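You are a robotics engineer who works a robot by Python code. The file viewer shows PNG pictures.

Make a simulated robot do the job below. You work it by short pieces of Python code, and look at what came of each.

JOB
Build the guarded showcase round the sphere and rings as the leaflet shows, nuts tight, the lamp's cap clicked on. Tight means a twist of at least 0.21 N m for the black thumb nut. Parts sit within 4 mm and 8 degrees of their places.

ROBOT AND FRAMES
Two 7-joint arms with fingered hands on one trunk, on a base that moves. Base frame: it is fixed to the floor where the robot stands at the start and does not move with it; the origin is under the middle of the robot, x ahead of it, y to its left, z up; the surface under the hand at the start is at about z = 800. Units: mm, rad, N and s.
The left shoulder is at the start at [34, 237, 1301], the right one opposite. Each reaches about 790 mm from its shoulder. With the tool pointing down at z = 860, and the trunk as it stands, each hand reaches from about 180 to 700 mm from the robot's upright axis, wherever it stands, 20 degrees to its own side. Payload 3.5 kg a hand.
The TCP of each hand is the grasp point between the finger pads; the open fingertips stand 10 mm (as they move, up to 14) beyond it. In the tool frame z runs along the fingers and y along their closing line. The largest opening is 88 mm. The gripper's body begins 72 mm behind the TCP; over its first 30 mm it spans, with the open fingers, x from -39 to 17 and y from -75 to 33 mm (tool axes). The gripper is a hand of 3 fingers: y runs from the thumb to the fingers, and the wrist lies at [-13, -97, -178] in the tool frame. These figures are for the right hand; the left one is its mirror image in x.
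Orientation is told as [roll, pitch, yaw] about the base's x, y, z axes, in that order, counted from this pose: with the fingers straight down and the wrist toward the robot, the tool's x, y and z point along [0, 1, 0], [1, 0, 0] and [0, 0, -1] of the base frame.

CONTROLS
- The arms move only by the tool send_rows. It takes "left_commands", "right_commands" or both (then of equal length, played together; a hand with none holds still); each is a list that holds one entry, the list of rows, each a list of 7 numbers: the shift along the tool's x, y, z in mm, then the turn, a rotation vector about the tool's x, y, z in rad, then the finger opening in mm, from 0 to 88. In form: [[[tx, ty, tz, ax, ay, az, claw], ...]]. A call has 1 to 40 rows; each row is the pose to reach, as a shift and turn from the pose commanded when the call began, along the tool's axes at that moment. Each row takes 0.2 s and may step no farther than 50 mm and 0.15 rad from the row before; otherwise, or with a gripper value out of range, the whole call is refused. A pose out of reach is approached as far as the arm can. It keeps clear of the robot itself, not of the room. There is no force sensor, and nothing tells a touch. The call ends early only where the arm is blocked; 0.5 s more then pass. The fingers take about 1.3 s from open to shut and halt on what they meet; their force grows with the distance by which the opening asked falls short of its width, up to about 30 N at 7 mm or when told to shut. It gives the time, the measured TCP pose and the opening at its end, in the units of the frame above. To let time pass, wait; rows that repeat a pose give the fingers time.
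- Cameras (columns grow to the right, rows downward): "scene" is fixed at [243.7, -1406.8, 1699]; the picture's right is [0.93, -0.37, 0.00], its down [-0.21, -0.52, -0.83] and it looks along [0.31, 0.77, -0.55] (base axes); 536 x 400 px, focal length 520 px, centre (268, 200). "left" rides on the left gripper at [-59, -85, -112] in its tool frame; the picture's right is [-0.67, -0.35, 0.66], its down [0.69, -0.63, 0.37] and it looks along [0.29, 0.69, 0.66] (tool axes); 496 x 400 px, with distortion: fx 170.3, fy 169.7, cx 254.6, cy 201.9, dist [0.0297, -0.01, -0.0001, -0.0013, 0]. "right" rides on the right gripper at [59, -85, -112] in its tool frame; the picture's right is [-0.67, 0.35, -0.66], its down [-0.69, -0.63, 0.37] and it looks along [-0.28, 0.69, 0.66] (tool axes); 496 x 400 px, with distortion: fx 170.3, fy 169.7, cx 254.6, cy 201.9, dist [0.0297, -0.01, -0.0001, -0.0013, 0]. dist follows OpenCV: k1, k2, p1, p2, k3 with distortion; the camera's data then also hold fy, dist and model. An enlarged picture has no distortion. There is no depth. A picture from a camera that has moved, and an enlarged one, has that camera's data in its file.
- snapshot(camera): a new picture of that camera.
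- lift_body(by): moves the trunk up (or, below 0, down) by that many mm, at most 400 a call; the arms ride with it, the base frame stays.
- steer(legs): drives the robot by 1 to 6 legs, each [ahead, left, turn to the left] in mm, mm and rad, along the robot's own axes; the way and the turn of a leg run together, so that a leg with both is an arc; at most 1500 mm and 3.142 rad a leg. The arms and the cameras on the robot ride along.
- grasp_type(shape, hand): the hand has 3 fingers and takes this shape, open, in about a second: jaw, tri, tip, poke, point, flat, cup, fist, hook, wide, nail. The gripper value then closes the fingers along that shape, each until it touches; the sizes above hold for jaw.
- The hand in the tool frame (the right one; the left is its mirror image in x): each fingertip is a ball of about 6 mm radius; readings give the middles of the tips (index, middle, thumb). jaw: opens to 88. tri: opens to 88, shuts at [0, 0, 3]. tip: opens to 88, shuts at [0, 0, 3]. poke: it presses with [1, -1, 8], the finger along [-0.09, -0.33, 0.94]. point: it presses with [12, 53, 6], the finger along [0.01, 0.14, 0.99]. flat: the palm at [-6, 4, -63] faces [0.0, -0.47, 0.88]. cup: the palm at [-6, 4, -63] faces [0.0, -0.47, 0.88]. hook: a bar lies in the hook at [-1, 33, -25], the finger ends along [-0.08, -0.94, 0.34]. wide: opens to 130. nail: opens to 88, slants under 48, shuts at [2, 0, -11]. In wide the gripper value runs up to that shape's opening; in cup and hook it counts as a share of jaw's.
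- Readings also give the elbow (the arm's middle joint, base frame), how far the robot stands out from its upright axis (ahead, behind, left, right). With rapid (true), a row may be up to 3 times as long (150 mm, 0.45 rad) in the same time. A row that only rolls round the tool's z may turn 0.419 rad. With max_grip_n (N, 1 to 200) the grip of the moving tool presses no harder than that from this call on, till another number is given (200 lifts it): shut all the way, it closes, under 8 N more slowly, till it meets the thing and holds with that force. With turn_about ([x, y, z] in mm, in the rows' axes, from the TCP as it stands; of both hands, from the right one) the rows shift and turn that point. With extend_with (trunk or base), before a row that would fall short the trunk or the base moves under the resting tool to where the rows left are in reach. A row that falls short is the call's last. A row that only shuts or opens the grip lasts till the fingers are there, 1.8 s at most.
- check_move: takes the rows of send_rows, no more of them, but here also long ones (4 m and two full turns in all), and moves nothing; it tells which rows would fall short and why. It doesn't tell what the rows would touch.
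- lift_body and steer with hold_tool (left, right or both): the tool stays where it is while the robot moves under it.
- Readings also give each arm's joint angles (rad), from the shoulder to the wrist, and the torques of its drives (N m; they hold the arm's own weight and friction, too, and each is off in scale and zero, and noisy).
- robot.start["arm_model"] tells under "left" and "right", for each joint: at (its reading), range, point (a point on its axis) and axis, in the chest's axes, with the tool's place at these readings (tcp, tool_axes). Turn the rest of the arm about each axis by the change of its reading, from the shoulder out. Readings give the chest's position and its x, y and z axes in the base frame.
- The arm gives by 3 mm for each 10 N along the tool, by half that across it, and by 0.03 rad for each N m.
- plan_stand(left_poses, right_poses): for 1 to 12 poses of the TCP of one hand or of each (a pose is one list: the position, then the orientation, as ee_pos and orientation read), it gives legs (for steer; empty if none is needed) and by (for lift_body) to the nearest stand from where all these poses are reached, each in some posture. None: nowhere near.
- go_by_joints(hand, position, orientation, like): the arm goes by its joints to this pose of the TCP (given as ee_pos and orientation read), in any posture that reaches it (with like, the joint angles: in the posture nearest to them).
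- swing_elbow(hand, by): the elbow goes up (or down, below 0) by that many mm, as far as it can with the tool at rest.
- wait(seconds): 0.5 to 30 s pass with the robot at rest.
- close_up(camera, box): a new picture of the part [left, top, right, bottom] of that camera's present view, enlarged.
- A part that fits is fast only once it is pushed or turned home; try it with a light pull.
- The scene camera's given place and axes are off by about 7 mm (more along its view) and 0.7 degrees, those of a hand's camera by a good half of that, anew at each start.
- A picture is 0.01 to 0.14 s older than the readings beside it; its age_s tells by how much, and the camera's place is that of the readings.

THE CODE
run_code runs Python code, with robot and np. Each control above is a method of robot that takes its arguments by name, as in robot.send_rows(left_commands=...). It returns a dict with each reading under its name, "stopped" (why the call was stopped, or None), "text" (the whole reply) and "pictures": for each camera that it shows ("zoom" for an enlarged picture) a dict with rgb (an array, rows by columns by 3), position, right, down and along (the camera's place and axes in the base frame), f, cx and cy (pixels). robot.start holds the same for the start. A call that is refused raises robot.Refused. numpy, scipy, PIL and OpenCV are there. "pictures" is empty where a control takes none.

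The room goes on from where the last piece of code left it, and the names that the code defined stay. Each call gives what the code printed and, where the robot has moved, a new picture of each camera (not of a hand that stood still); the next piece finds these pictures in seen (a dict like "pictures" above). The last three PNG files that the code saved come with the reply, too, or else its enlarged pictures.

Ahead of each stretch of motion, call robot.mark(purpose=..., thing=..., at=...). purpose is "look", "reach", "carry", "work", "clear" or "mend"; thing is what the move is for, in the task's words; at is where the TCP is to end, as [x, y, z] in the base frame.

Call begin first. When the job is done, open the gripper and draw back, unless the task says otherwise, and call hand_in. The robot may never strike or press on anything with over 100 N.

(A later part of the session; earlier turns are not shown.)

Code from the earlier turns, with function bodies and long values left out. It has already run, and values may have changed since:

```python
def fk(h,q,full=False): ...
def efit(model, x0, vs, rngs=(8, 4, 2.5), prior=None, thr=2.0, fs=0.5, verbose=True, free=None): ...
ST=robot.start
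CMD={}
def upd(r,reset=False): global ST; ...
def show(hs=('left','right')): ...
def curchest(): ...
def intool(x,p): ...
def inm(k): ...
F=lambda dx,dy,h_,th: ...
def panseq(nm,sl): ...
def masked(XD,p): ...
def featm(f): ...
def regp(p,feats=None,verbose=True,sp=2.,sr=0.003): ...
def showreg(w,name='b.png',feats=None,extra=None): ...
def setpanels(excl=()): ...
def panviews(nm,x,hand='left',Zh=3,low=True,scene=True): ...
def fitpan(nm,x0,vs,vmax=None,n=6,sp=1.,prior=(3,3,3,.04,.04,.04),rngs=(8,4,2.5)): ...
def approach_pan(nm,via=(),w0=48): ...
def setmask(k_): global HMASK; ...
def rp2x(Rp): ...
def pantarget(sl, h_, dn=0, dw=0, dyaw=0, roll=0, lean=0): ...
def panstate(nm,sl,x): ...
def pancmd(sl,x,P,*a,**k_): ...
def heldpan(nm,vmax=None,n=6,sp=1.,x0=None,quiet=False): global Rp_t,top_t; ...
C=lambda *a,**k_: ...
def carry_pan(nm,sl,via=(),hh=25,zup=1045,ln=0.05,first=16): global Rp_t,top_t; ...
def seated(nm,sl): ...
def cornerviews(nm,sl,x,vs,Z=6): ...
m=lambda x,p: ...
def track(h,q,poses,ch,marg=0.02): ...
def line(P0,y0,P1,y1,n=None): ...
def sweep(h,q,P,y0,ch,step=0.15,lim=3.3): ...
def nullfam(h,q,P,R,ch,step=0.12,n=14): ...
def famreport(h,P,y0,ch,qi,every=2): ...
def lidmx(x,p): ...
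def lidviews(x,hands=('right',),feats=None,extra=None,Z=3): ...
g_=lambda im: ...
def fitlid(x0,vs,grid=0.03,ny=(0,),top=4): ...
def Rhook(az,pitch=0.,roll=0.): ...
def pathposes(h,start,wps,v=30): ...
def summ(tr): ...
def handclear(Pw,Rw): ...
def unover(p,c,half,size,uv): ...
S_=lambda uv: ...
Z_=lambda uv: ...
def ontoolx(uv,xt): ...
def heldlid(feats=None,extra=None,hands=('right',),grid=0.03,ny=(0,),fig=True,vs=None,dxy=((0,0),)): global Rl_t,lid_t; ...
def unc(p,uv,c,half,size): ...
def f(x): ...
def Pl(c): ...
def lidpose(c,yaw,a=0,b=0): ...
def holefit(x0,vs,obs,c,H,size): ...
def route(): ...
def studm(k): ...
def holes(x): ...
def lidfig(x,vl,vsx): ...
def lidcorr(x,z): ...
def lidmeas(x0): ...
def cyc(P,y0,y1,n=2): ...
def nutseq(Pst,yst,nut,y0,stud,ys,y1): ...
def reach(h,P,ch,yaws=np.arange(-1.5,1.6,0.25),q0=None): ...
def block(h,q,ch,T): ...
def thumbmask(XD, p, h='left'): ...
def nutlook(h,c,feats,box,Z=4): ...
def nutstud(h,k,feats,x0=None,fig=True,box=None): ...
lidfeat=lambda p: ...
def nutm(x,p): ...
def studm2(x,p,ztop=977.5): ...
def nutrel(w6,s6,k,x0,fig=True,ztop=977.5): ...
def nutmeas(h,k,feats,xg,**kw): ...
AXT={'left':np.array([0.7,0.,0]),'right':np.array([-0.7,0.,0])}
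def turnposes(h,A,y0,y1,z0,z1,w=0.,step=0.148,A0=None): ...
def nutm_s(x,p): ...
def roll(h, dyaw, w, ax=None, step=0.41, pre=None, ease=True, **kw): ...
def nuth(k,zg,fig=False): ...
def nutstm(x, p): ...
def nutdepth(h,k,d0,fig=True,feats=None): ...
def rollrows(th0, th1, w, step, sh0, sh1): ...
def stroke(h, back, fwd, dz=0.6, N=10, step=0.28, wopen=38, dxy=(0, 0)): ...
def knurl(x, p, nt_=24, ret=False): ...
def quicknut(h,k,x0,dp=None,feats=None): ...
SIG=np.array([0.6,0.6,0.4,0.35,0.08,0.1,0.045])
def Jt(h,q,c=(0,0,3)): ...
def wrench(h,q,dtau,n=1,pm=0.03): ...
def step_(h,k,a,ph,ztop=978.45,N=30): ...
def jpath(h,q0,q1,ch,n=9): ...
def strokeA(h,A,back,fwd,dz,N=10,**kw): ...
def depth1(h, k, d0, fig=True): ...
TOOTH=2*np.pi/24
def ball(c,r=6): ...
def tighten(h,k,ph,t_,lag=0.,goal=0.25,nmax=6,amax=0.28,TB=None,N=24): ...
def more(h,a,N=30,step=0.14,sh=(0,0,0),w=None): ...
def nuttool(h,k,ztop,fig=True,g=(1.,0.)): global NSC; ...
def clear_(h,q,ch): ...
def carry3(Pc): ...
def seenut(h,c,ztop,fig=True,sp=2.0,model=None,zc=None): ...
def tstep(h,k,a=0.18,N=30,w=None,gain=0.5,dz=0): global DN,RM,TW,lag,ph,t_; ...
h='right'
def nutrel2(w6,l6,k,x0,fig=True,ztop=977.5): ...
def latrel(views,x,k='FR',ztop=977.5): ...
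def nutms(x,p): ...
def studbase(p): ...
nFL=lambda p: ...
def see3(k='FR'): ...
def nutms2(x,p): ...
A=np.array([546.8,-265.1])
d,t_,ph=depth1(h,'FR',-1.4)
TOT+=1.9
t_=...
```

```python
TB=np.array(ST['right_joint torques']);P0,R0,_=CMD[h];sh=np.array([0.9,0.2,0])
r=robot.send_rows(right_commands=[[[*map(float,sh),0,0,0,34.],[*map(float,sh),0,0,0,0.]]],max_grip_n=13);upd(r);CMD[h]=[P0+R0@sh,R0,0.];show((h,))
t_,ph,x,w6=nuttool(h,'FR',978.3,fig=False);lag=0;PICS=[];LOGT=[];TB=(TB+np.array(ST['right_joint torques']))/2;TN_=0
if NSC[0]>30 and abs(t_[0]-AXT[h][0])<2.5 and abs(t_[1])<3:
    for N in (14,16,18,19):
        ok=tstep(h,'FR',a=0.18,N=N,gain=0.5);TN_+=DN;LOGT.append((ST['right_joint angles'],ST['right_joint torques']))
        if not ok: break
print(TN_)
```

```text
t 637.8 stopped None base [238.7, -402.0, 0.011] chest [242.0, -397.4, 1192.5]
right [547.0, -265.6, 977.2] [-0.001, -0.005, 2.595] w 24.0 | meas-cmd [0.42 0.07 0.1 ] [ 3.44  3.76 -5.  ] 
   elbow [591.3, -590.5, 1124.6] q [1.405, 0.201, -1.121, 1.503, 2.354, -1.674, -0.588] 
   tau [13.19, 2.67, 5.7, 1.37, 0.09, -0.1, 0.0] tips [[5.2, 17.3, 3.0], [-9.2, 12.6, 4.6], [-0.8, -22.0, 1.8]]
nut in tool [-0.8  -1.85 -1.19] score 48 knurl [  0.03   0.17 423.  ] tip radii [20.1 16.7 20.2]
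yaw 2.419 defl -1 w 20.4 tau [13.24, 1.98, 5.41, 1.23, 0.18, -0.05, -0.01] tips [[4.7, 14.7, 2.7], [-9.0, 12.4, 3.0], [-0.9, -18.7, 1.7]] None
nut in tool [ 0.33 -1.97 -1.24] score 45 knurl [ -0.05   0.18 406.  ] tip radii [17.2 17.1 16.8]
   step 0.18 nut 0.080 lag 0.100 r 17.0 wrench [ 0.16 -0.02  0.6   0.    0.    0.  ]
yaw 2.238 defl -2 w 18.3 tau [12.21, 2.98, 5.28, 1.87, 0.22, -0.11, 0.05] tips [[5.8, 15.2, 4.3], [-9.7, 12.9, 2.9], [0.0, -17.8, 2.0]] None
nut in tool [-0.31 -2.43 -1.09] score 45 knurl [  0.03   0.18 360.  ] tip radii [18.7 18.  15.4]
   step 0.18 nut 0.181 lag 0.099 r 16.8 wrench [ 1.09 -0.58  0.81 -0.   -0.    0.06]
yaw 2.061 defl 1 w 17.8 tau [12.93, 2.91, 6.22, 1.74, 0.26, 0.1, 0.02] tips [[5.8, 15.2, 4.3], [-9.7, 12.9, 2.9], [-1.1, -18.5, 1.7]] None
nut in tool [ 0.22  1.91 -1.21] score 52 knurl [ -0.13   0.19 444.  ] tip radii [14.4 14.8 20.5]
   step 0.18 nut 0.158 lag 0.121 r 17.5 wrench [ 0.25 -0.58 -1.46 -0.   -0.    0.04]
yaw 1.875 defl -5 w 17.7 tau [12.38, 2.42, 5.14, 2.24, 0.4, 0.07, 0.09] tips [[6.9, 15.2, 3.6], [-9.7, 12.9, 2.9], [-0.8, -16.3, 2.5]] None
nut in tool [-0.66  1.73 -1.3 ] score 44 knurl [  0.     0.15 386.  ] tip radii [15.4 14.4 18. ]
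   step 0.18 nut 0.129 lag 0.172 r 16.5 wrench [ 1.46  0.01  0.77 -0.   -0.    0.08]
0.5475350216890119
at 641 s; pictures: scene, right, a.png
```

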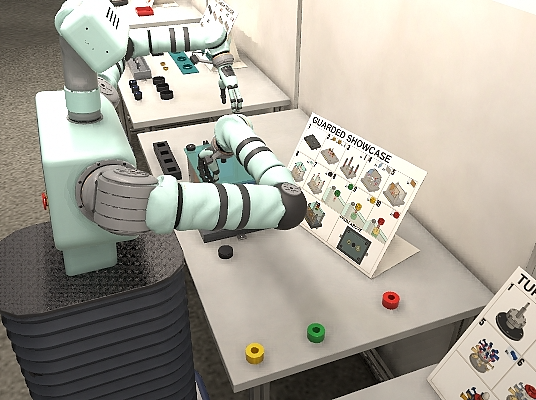

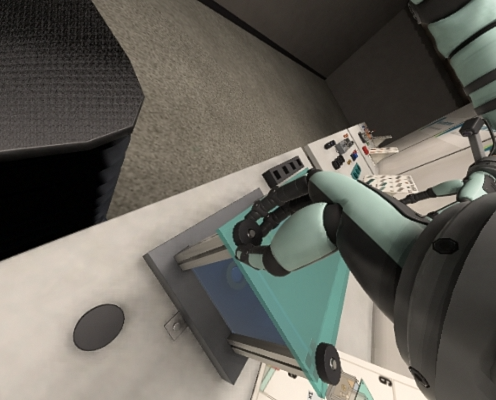

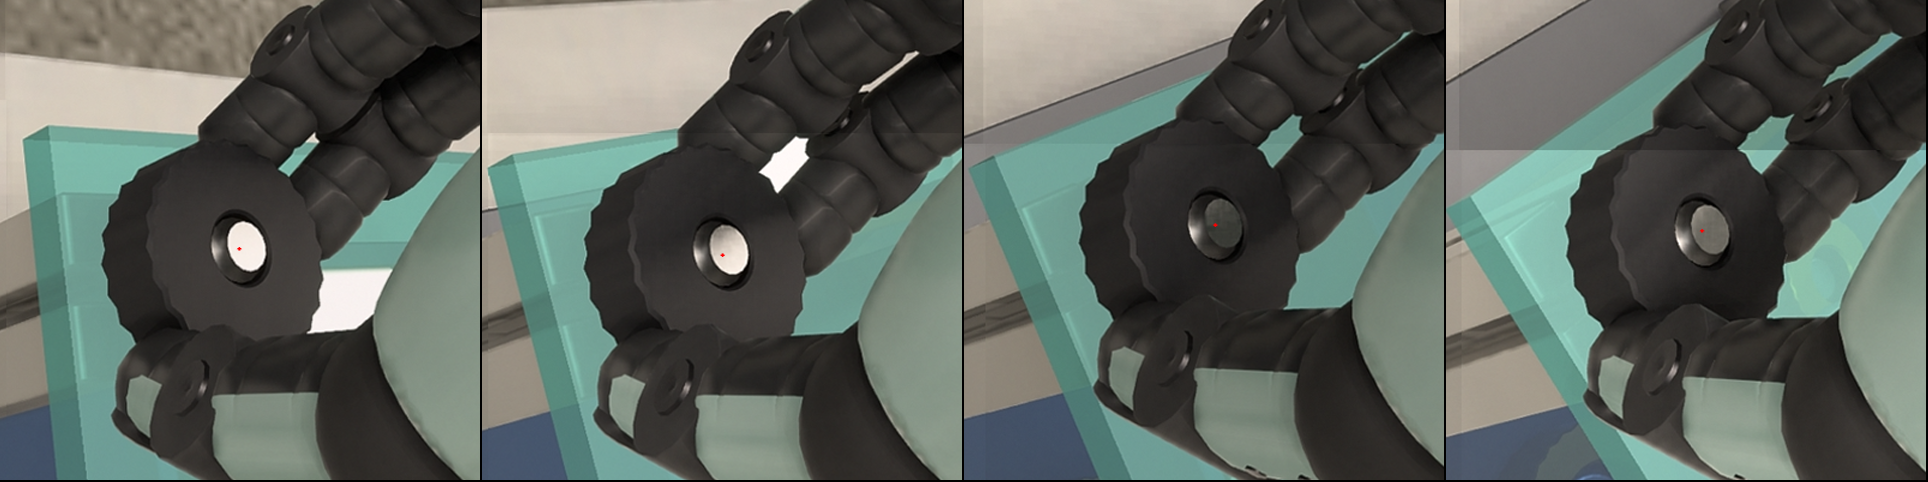

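```python
for N in (19,20,21,22):
    ok=tstep(h,'FR',a=0.18,N=N,gain=0.5);TN_+=DN;LOGT.append((ST['right_joint angles'],ST['right_joint torques']))
    if not ok or TW>0.36 or DN<0.03: break
print(TN_)
```

```text
yaw 1.699 defl -1 w 17.8 tau [12.38, 0.95, 5.27, 1.75, 0.34, 0.28, 0.12] tips [[4.8, 15.4, 2.4], [-9.9, 12.1, 3.1], [-0.5, -18.2, 1.6]] None
nut in tool [ 0.85 -0.89 -1.25] score 49 knurl [  0.04   0.17 404.  ] tip radii [16.8 16.9 17.4]
   step 0.18 nut -0.033 lag 0.385 r 17.1 wrench [ 1.09  2.29  1.94  0.   -0.    0.11]
0.5149918347071571
at 642 s; pictures: scene, right, a.png
```

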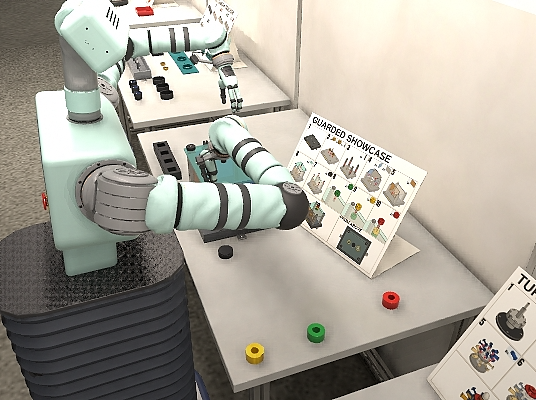

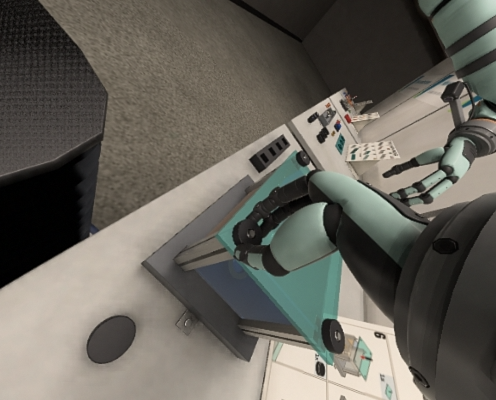

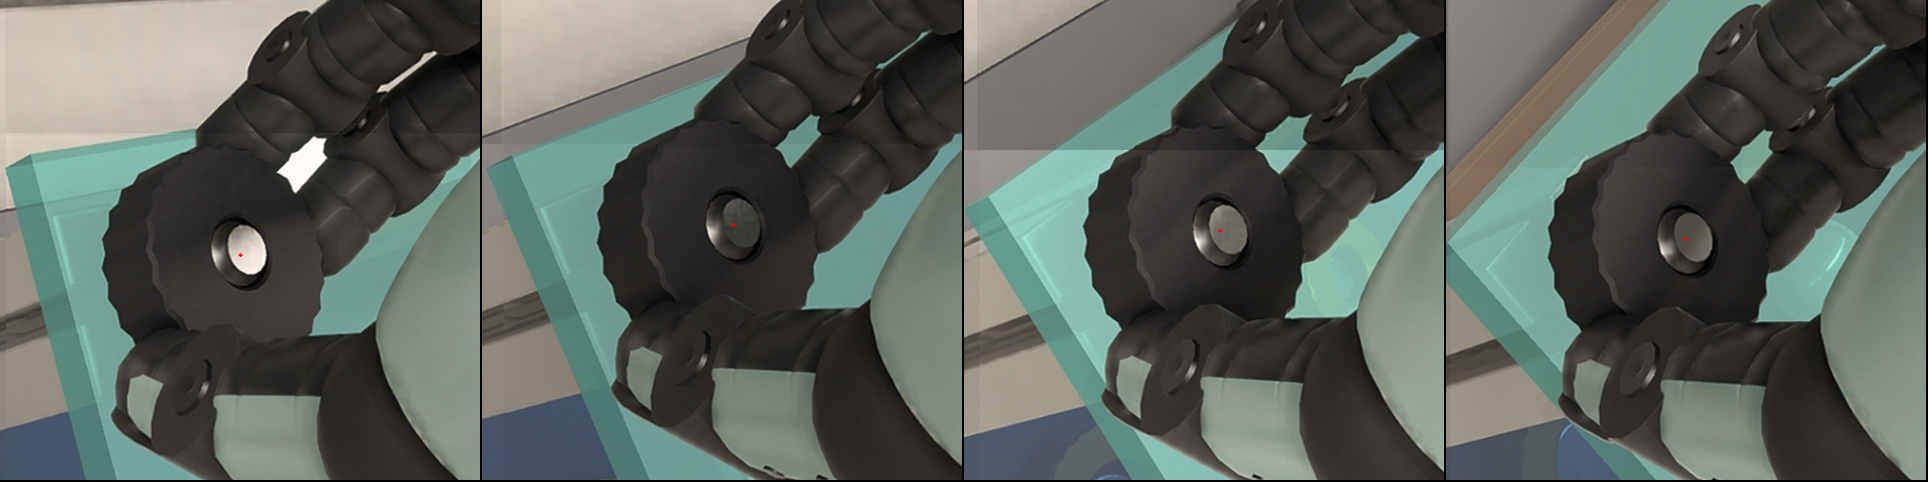

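```python
TN_+=TOOTH;lag-=TOOTH
for N in (20,21,22,23):
    ok=tstep(h,'FR',a=0.16,N=N,gain=0.5);TN_+=DN;LOGT.append((ST['right_joint angles'],ST['right_joint torques']))
    if not ok or TW>0.36: break
print(TN_)
```

```text
yaw 1.54 defl -0 w 17.7 tau [11.72, 0.96, 5.77, 2.87, 0.51, 0.57, 0.2] tips [[4.8, 15.4, 2.4], [-9.9, 12.1, 3.1], [-0.5, -18.2, 1.6]] None
nut in tool [ 0.68 -0.25 -1.2 ] score 55 knurl [ -0.1    0.16 403.  ] tip radii [16.2 16.3 18. ]
   step 0.16 nut 0.130 lag 0.153 r 17.1 wrench [ 2.67  1.92  0.28 -0.   -0.    0.14]
yaw 1.382 defl 2 w 17.4 tau [12.66, 0.78, 6.32, 1.9, 0.15, 0.54, 0.12] tips [[4.8, 15.4, 2.4], [-9.9, 12.1, 3.1], [-0.5, -18.2, 1.6]] None
nut in tool [-0.34 -1.85 -1.27] score 40 knurl [ -0.03   0.17 369.  ] tip radii [18.  16.9 16.4]
   step 0.16 nut 0.196 lag 0.117 r 16.9 wrench [ 1.52  3.22 -0.01 -0.   -0.    0.07]
yaw 1.216 defl -4 w 16.6 tau [12.38, -1.06, 6.12, 3.32, 0.41, 1.03, 0.18] tips [[11.6, 12.4, 3.4], [-9.1, 11.1, 2.0], [-0.5, -18.2, 1.6]] None
nut in tool [ 3.23 -1.19 -1.41] score 49 knurl [ -0.06   0.16 427.  ] tip radii [16.  17.4 17.4]
   step 0.16 nut 0.027 lag 0.250 r 17.0 wrench [ 4.91  3.48 -0.12 -0.   -0.01 -0.01]
1.1298235773392777
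at 644 s; pictures: scene, right, a.png
```

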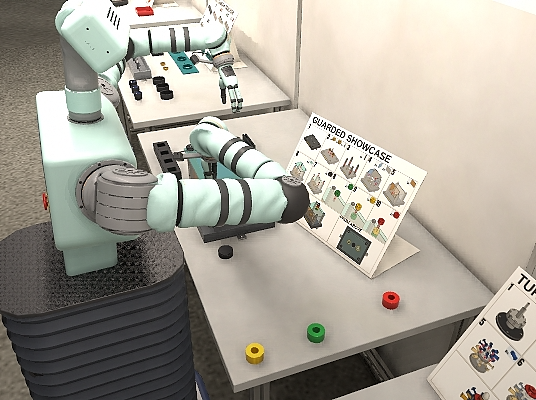

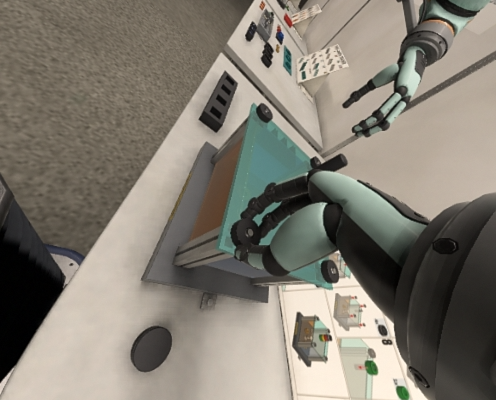

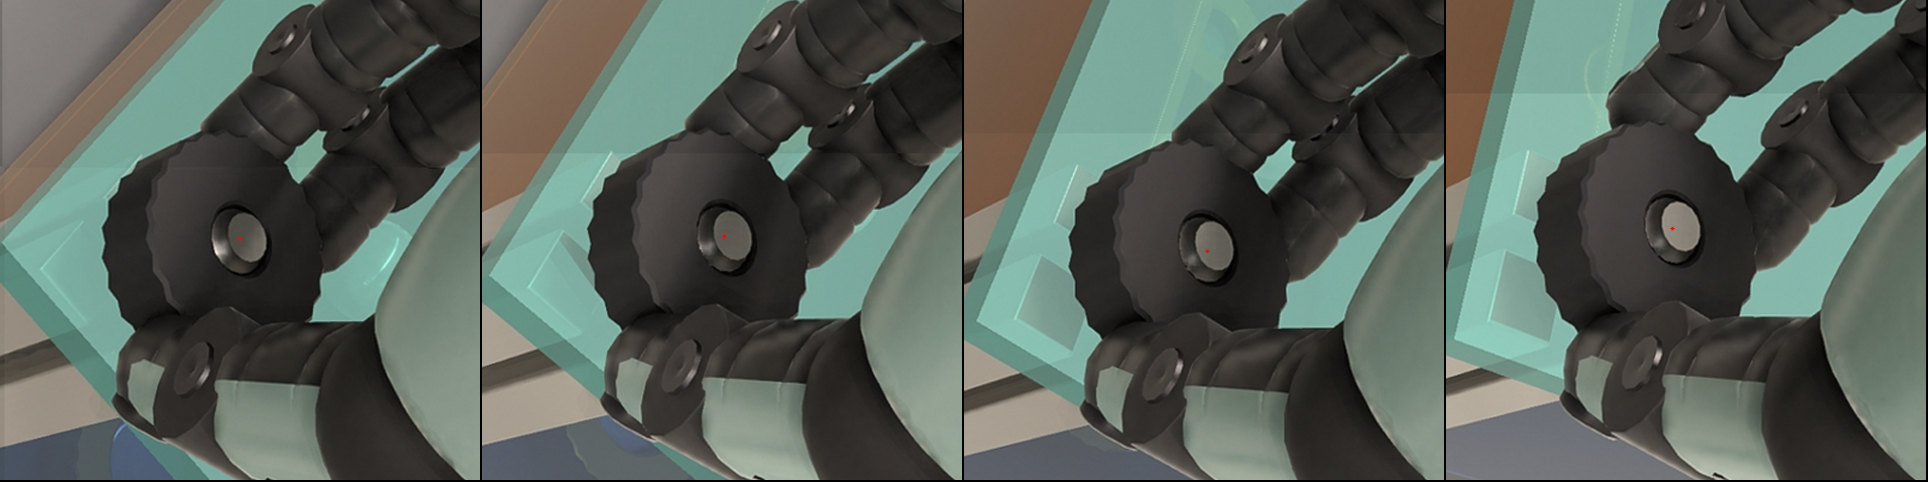

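```python
GQ=np.array([[0.998,0.524,-0.569,0.798,1.018,-1.014,0.468],[0.997,0.487,-0.578,0.705,0.998,-0.922,0.401],[0.991,0.487,-0.579,0.716,0.993,-0.925,0.412],[1.389,0.066,-0.972,1.377,2.538,-2.117,-0.586],[1.374,0.051,-0.974,1.34,2.529,-2.119,-0.614],[1.405,0.199,-1.121,1.497,2.354,-1.676,-0.59],[1.405,0.201,-1.121,1.503,2.354,-1.674,-0.588],[1.356,0.129,-1.223,2.04,1.482,-2.32,2.4],[1.422,0.154,-1.269,2.046,1.475,-2.231,2.405],[1.456,0.164,-1.29,2.044,1.473,-2.189,2.405]])
GT=np.array([[15.17,6.08,3.2,3.12,0.03,0.25,-0.01],[15.57,6.11,3.23,3.61,0.0,0.23,-0.02],[15.36,5.72,3.07,3.51,-0.04,0.25,0.01],[12.91,1.12,5.54,2.14,0.26,0.25,0.01],[12.92,1.77,5.18,2.41,0.35,0.15,-0.01],[12.91,1.52,5.84,1.46,0.31,0.12,-0.03],[13.19,2.67,5.7,1.37,0.09,-0.1,0.0],[10.68,0.25,5.15,1.57,-0.08,-0.21,-0.03],[10.68,1.0,5.23,1.54,-0.08,-0.04,0.0],[11.38,1.2,5.7,1.49,-0.08,-0.36,-0.06]])
GW=np.array([1,1,1,1,1,1,.7,.4,.4,.4])
def greg(q):
    c,Rc=curchest();p,Rt,pts,axs=fk('right',np.array(q,float),True);up=Rc.T@np.array([0,0,9.81]);cols=[]
    def col(X,last): t=np.einsum('ij,ij->i',axs,np.cross((X-pts)/1e3,up));t[last+1:]=0;return t
    cols=[col(pts[3],2),col(pts[5],4),col(p+Rt@[0,-70,-130],6),col(p+Rt@[50,-70,-130],6)-col(p+Rt@[0,-70,-130],6),col(p+Rt@[0,-20,-130],6)-col(p+Rt@[0,-70,-130],6)]
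    return np.hstack([np.array(cols).T,np.eye(7)])
def gfit():
    global GP
    A_=np.vstack([greg(q)/SIG[:,None]*w_ for q,w_ in zip(GQ,GW)]+[np.diag([.2]*5+list(1/np.array([.5,.5,.3,.3,.1,.1,.04])))]);b_=np.r_[np.concatenate([t/SIG*w_ for t,w_ in zip(GT,GW)]),np.zeros(12)]
    GP=np.linalg.lstsq(A_,b_,rcond=None)[0];print(GP);print(np.array([t-greg(q)@GP for q,t in zip(GQ,GT)]).round(2))
gfit()
for q,t in LOGT: w_,s_=wrench(h,q,np.array(t)-greg(q)@GP);print(w_,s_[5].round(2))
```

```text
[ 2.53  0.82  0.94 -0.26 -0.01 -0.08  0.07 -0.06  0.09  0.05  0.   -0.  ]
[[-0.24  0.24 -0.18 -0.3   0.03  0.07 -0.  ]
 [ 0.15  0.42  0.19  0.21 -0.01  0.04 -0.01]
 [-0.01  0.05 -0.    0.1  -0.05  0.06  0.02]
 [-0.02 -0.45  0.2   0.06 -0.02  0.07  0.02]
 [-0.04  0.35 -0.07  0.21  0.06 -0.03 -0.  ]
 [-0.18 -0.57 -0.04 -0.14  0.05 -0.06 -0.02]
 [ 0.11  0.58 -0.18 -0.22 -0.17 -0.28  0.01]
 [ 0.28 -0.61 -0.33  0.01  0.1  -0.05 -0.02]
 [ 0.15 -0.39 -0.39  0.21  0.11  0.12  0.01]
 [ 0.77 -0.45  0.02  0.28  0.11 -0.2  -0.05]]
[ 0.73 -0.71  0.77  0.    0.   -0.02] 0.07
[ 1.72 -1.39  0.95 -0.   -0.    0.03] 0.07
[ 0.93 -1.67 -1.55 -0.   -0.    0.01] 0.07
[ 2.18 -1.37  0.44  0.   -0.    0.06] 0.07
[ 1.78  0.55  1.32  0.   -0.    0.09] 0.07
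[ 3.27 -0.22 -0.72 -0.   -0.    0.12] 0.07
[ 1.95  0.72 -1.34  0.   -0.    0.06] 0.07
[ 5.15  0.69 -1.74 -0.   -0.01 -0.  ] 0.07
at 644 s; pictures: none, as the robot has not moved
```

```python
def tstepR(a,N,gain=0.5):
    global TB,TN_,TW
    ok=tstep(h,'FR',a=a,N=N,gain=gain);TN_+=DN;q,t=ST['right_joint angles'],ST['right_joint torques'];LOGT.append((q,t))
    w_,s_=wrench(h,q,np.array(t)-greg(q)@GP);TW=w_[5];print('   ==> model wrench',w_,'sd %.2f total %.2f'%(s_[5],TN_));return ok
for N in (22,23):
    ok=tstepR(0.16,N,0.6)
    if not ok or TW>0.36: break
```

```text
yaw 1.061 defl 1 w 16.4 tau [11.79, -1.08, 6.35, 3.03, 0.57, 1.56, 0.31] tips [[8.1, 14.2, 2.9], [-9.6, 11.9, 3.0], [-1.5, -17.1, 1.9]] None
nut in tool [ 1.79 -0.27 -1.23] score 49 knurl [  0.12   0.14 423.  ] tip radii [15.8 16.7 17.2]
   step 0.16 nut 0.088 lag 0.322 r 16.7 wrench [ 7.68  3.9   1.   -0.    0.    0.07]
   ==> model wrench [ 7.68  0.92 -0.85  0.    0.    0.08] sd 0.07 total 1.22
yaw 0.9 defl -0 w 16.4 tau [11.73, -2.81, 6.22, 3.67, 0.42, 1.48, 0.43] tips [[7.2, 15.3, 3.2], [-9.2, 12.2, 3.3], [-1.1, -18.3, 1.9]] None
nut in tool [ 1.17  0.6  -1.24] score 42 knurl [ -0.1    0.17 414.  ] tip radii [15.9 15.6 19. ]
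   step 0.16 nut -0.040 lag 0.522 r 17.4 wrench [ 8.7   2.61  0.48 -0.01 -0.01  0.17]
   ==> model wrench [ 8.47 -0.47 -1.51 -0.   -0.    0.19] sd 0.07 total 1.18
at 646 s; pictures: scene, right, a.png
```

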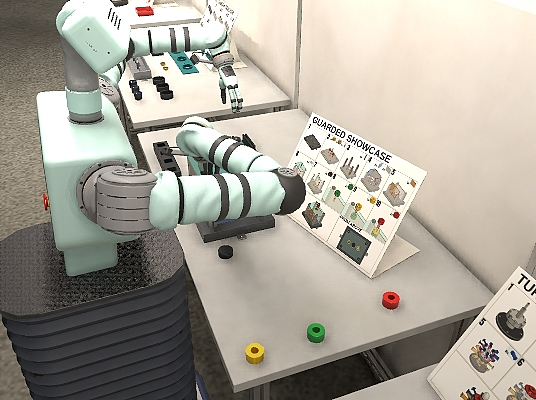

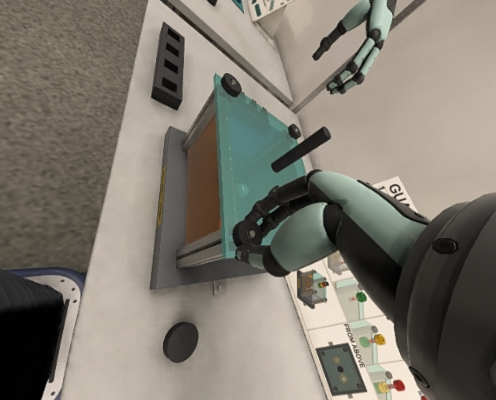

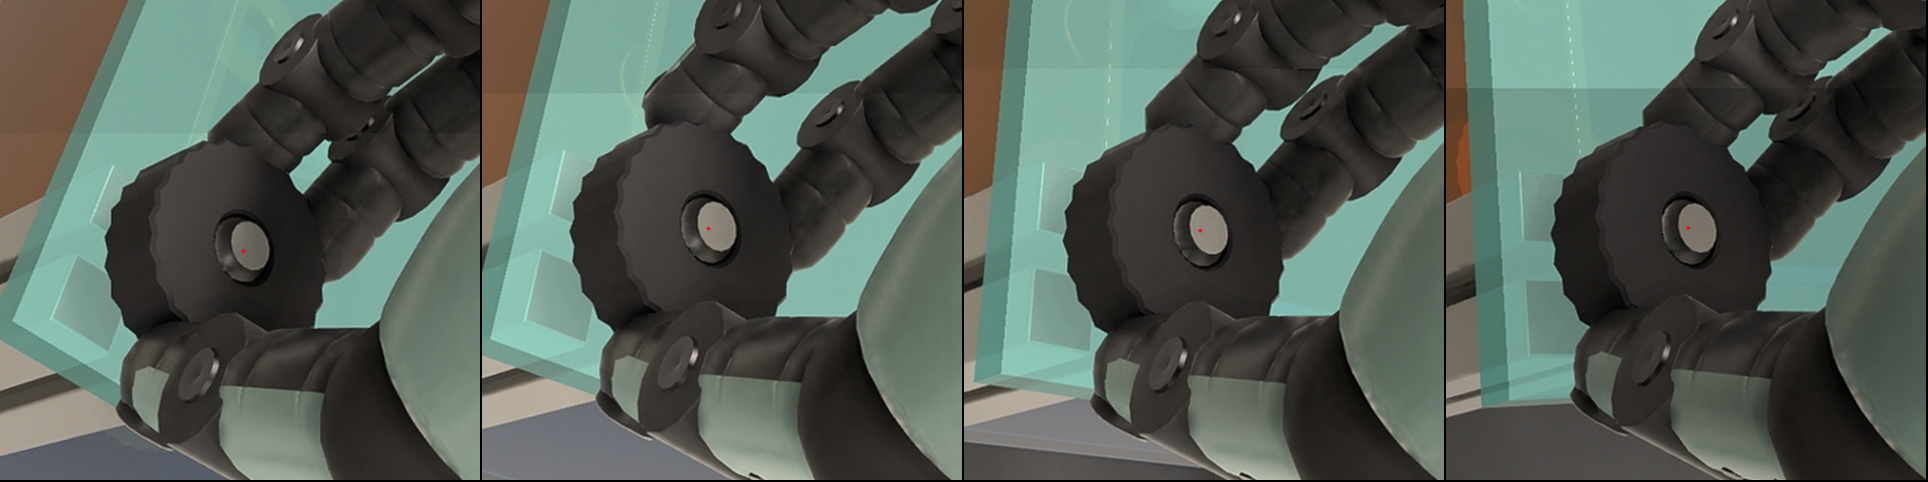

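```python
TN_+=TOOTH;lag-=TOOTH
for N in (24,25,26):
    ok=tstepR(0.15,N,0.0)
    if not ok or TW>0.38: break
```

```text
yaw 0.752 defl 2 w 16.0 tau [11.59, -2.83, 6.46, 3.47, 0.43, 1.52, 0.46] tips [[7.2, 15.3, 3.2], [-9.2, 12.2, 3.3], [-1.1, -18.3, 1.9]] None
nut in tool [ 2.18 -1.61 -1.25] score 41 knurl [  0.03   0.17 414.  ] tip radii [17.6 17.9 17. ]
   step 0.15 nut 0.129 lag 0.281 r 17.4 wrench [ 9.24  0.92  0.52 -0.   -0.    0.21]
   ==> model wrench [ 8.83 -2.23 -1.61 -0.   -0.    0.24] sd 0.08 total 1.57
yaw 0.602 defl 2 w 15.6 tau [11.84, -3.87, 7.29, 3.0, -0.04, 1.87, 0.49] tips [[5.6, 16.4, 4.4], [-9.1, 11.9, 3.5], [2.0, -16.7, 1.6]] None
nut in tool [ 4.06 -0.68 -1.11] score 35 knurl [  0.1    0.13 390.  ] tip radii [17.2 18.2 16.2]
   step 0.15 nut 0.195 lag 0.237 r 16.9 wrench [12.9   2.5   1.64 -0.   -0.    0.1 ]
   ==> model wrench [12.3  -0.7  -0.65 -0.   -0.    0.14] sd 0.08 total 1.76
at 647 s; pictures: scene, right, a.png
```

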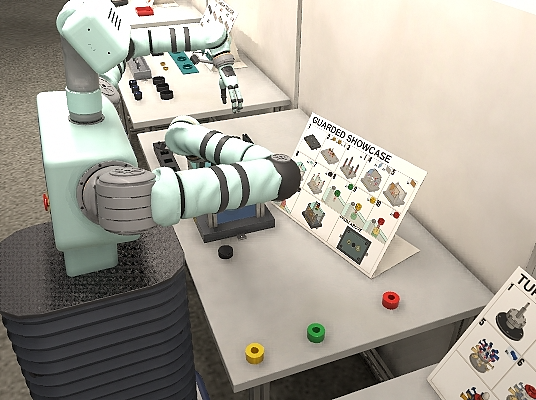

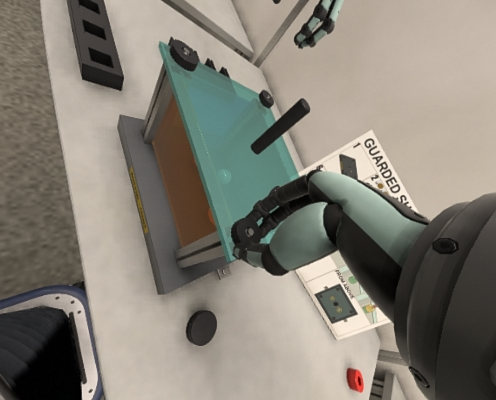

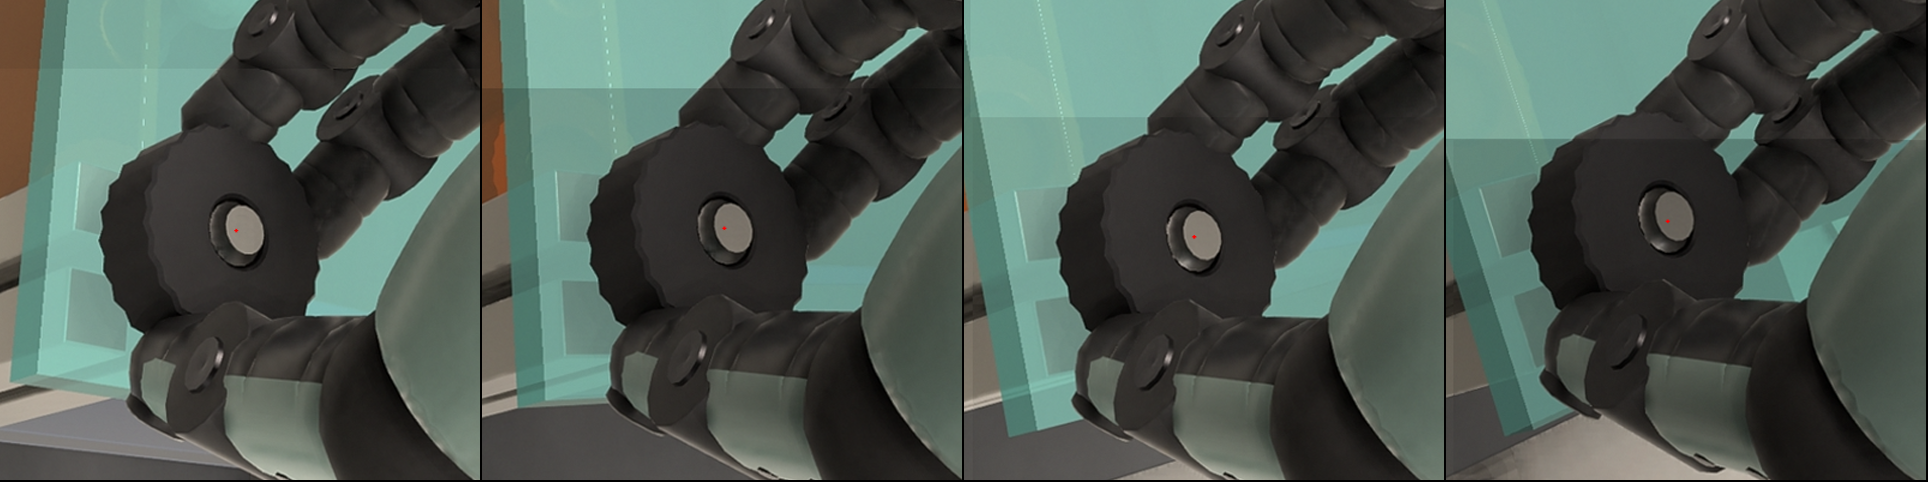

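```python
A=np.array([546.4,-265.7]);ph0=ph
strokeA(h,A,1.4,0,dz=0.0,N=13);t_,ph,x,w6=nuttool(h,'FR',978.3);print('phase',ph0,ph)
q,t=ST['right_joint angles'],ST['right_joint torques'];print(np.array(t)-greg(q)@GP)
GQ=np.vstack([GQ,q]);GT=np.vstack([GT,t]);GW=np.r_[GW,1.5];gfit()
```

```text
t 649.9 stopped None base [238.7, -402.0, 0.011] chest [243.3, -396.6, 1190.6]
right [547.0, -265.7, 977.8] [0.005, -0.004, 2.004] w 38.2 | meas-cmd [0.2  0.15 0.7 ] [1.54 6.21 4.01] 
   elbow [595.1, -639.3, 1125.9] q [1.381, 0.354, -1.168, 1.789, 1.923, -1.285, -0.03] 
   tau [13.37, 1.94, 5.88, 1.46, 0.1, 0.17, 0.04] tips [[5.6, 25.2, 3.7], [-8.0, 24.2, 3.7], [0.2, -26.4, 1.9]]
nut in tool [ 0.21 -1.39 -1.06] score 58 knurl [  0.12   0.19 565.  ] tip radii [27.1 26.9 25. ]
phase 0.09561364198627027 0.11458855607477804
[ 0.75 -0.35 -0.2   0.1  -0.02 -0.04  0.05]
[ 2.67  0.71  1.01 -0.28 -0.06 -0.08 -0.09 -0.03  0.16  0.05 -0.    0.01]
[[-0.32  0.3  -0.16 -0.28  0.03  0.08 -0.01]
 [ 0.07  0.49  0.2   0.23 -0.01  0.05 -0.02]
 [-0.09  0.13  0.01  0.12 -0.05  0.07  0.01]
 [-0.24 -0.38  0.26  0.04 -0.01  0.08  0.01]
 [-0.25  0.42 -0.01  0.19  0.07 -0.02 -0.01]
 [-0.41 -0.51  0.04 -0.17  0.06 -0.05 -0.03]
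 [-0.12  0.64 -0.11 -0.26 -0.16 -0.27 -0.  ]
 [-0.01 -0.57 -0.26 -0.03  0.1  -0.05 -0.03]
 [-0.15 -0.34 -0.32  0.17  0.1   0.12 -0.  ]
 [ 0.48 -0.41  0.09  0.23  0.11 -0.19 -0.06]
 [ 0.5  -0.31 -0.12  0.07 -0.01 -0.03  0.04]]
at 650 s; pictures: scene, right, a.png
```

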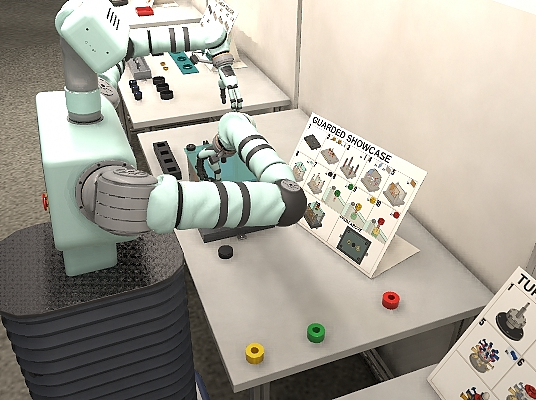

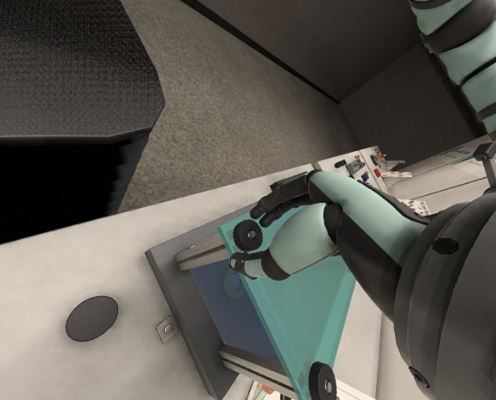

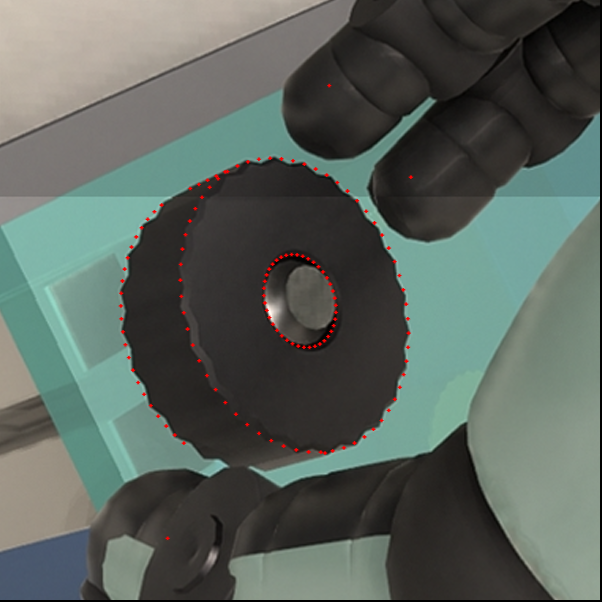

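```python
AXT['right']=np.array([-0.2,0.0,0.]);TB=np.array(ST['right_joint torques']);P0,R0,_=CMD[h];sh=np.array([0.4,-0.6,0])
r=robot.send_rows(right_commands=[[[*map(float,sh),0,0,0,34.],[*map(float,sh),0,0,0,0.]]],max_grip_n=14);upd(r);CMD[h]=[P0+R0@sh,R0,0.];show((h,))
t_,ph,x,w6=nuttool(h,'FR',978.3,fig=False);lag=0;PICS=[];LOGT=[]
if NSC[0]>30 and abs(t_[0]-AXT[h][0])<2.5 and abs(t_[1])<3:
    for N in (18,21,23):
        ok=tstepR(0.16,N,0.3)
        if not ok or TW>0.38: break
```

```text
t 651.4 stopped None base [238.7, -402.0, 0.011] chest [243.1, -396.5, 1190.6]
right [547.8, -267.2, 976.4] [0.003, -0.001, 2.0] w 24.2 | meas-cmd [ 1.12 -0.64 -0.7 ] [-0.34  3.14  0.  ] 
   elbow [598.1, -634.6, 1128.0] q [1.381, 0.356, -1.169, 1.791, 1.922, -1.285, -0.026] 
   tau [12.38, 2.27, 6.23, 1.91, 0.21, 0.33, -0.01] tips [[4.5, 18.8, 3.6], [-9.2, 16.1, 2.9], [-0.3, -17.8, 1.1]]
nut in tool [-0.06  0.84 -1.34] score 43 knurl [  0.12   0.16 385.  ] tip radii [18.5 17.8 18.6]
yaw 1.841 defl 1 w 21.4 tau [12.59, 1.52, 5.63, 1.33, 0.23, 0.17, 0.02] tips [[6.2, 17.5, 2.9], [-9.2, 16.1, 2.9], [-2.2, -15.5, 1.6]] None
nut in tool [-0.68 -0.81 -1.02] score 40 knurl [  0.12   0.2  369.  ] tip radii [19.6 18.9 14.8]
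   step 0.16 nut 0.008 lag 0.152 r 17.0 wrench [ 0.57  0.46  1.03 -0.    0.   -0.04]
   ==> model wrench [ 0.84  0.28  0.86  0.    0.   -0.01] sd 0.07 total 1.77
yaw 1.683 defl 3 w 19.7 tau [11.48, 1.51, 5.63, 1.48, -0.06, 0.4, 0.11] tips [[6.2, 16.3, 3.1], [-9.2, 16.1, 2.9], [-4.0, -16.5, 1.5]] None
nut in tool [ 0.26 -0.26 -1.08] score 45 knurl [  0.11   0.17 433.  ] tip radii [17.6 18.9 16.8]
   step 0.16 nut 0.006 lag 0.305 r 17.5 wrench [-0.28  3.19  2.82 -0.   -0.    0.09]
   ==> model wrench [ 0.18  2.73  2.27 -0.   -0.    0.11] sd 0.07 total 1.78
yaw 1.525 defl 5 w 18.5 tau [11.88, 1.15, 5.55, 1.47, 0.29, 0.57, 0.23] tips [[4.9, 17.5, 3.2], [-10.1, 14.4, 3.3], [-4.0, -16.5, 1.5]] None
nut in tool [-0.16  1.23 -1.34] score 51 knurl [  0.11   0.17 452.  ] tip radii [17.  16.5 18.1]
   step 0.16 nut -0.003 lag 0.468 r 17.5 wrench [ 1.61  2.66  2.33 -0.    0.    0.17]
   ==> model wrench [2.21 1.88 1.41 0.   0.   0.19] sd 0.07 total 1.78
at 654 s; pictures: scene, right, a.png
```

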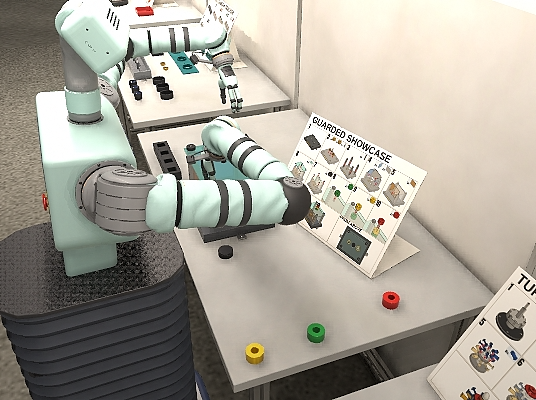

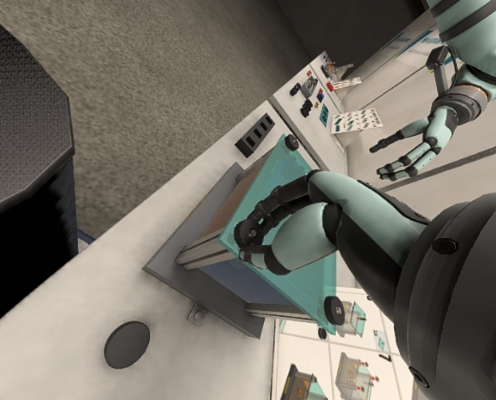

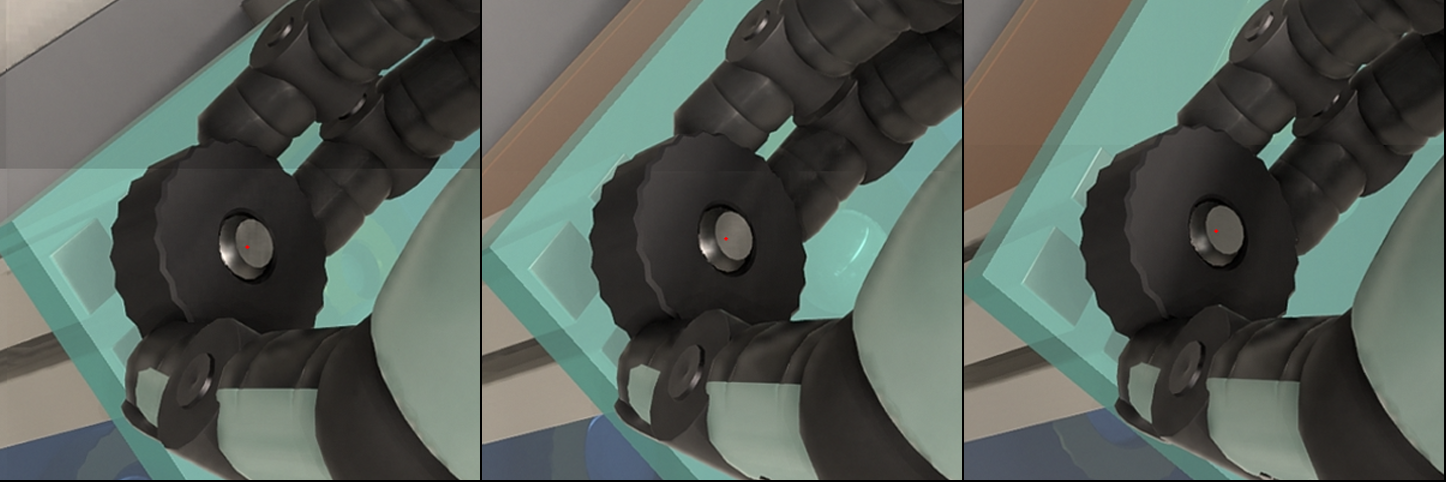

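```python
for N in (25,26,27):
    ok=tstepR(0.16,N,0.3)
    if not ok or TW>0.38: break
```

```text
yaw 1.355 defl -5 w 16.5 tau [11.63, -4.35, 6.36, 4.95, 1.2, 2.58, 0.55] tips [[2.3, 16.2, 2.1], [-8.5, 7.9, 1.5], [0.1, -12.6, 2.0]] None
nut in tool [ 8.59  0.44 -1.1 ] score 52 knurl [  0.12   0.17 465.  ] tip radii [17.  18.6 15.6]
   step 0.16 nut -0.007 lag 0.635 r 16.7 wrench [11.2   7.91  1.21 -0.   -0.    0.11]
   ==> model wrench [11.9   6.74 -0.11 -0.   -0.    0.13] sd 0.07 total 1.77
at 655 s; pictures: scene, right, a.png
```

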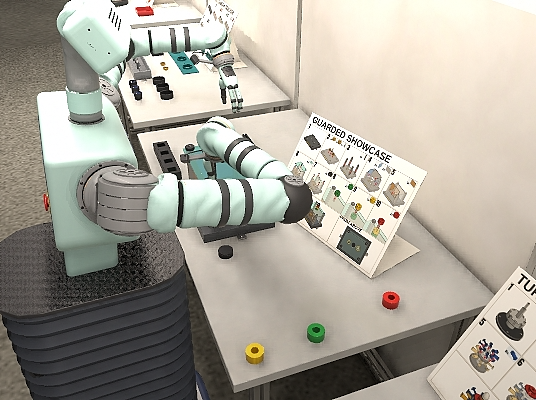

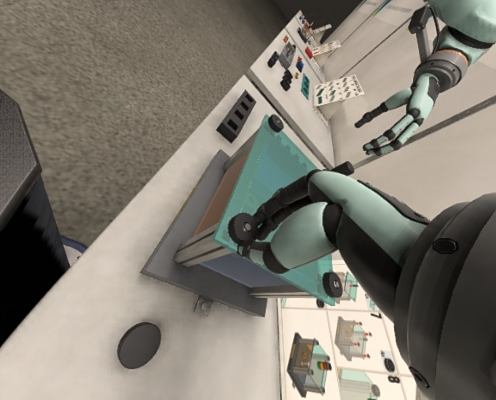

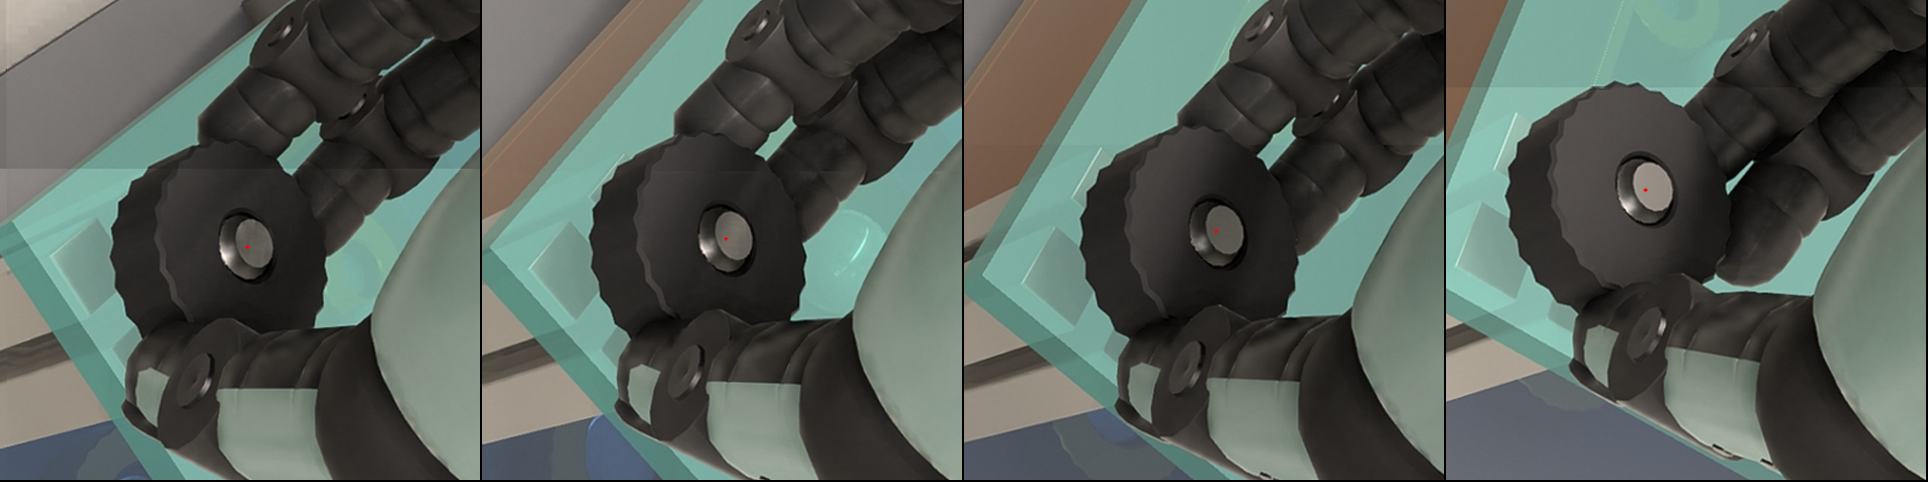

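```python
robot.mark(purpose='mend',thing='thumb nut',at=[546,-267,977])
AXT['right']=np.array([-2.0,0.0,0.]);A=np.array([546.6,-265.9]);ph0=ph
strokeA(h,A,0.65,0,dz=0.0,N=13);t_,ph,x,w6=nuttool(h,'FR',978.3);print('phase',ph0,ph)
q,t=ST['right_joint angles'],ST['right_joint torques'];print(np.array(t)-greg(q)@GP)
```

```text
t 657.1 stopped None base [238.7, -402.0, 0.011] chest [242.3, -398.7, 1191.7]
right [545.6, -267.0, 977.5] [0.006, -0.004, 2.009] w 39.5 | meas-cmd [ 0.81 -0.25  0.4 ] [ 1.07  7.13 -0.99] 
   elbow [594.2, -641.0, 1131.6] q [1.389, 0.363, -1.183, 1.799, 1.929, -1.264, -0.037] 
   tau [13.25, 1.86, 5.94, 1.66, 0.07, 0.22, 0.02] tips [[4.7, 24.9, 3.4], [-8.2, 24.6, 2.6], [0.3, -26.3, 1.7]]
nut in tool [-0.9  -1.81 -1.13] score 47 knurl [  0.12   0.17 479.  ] tip radii [27.3 27.4 24.5]
phase 0.11919292286912664 0.1176413949303065
[ 0.4  -0.45 -0.08  0.31 -0.05  0.02  0.02]
at 657 s; pictures: scene, right, a.png
```

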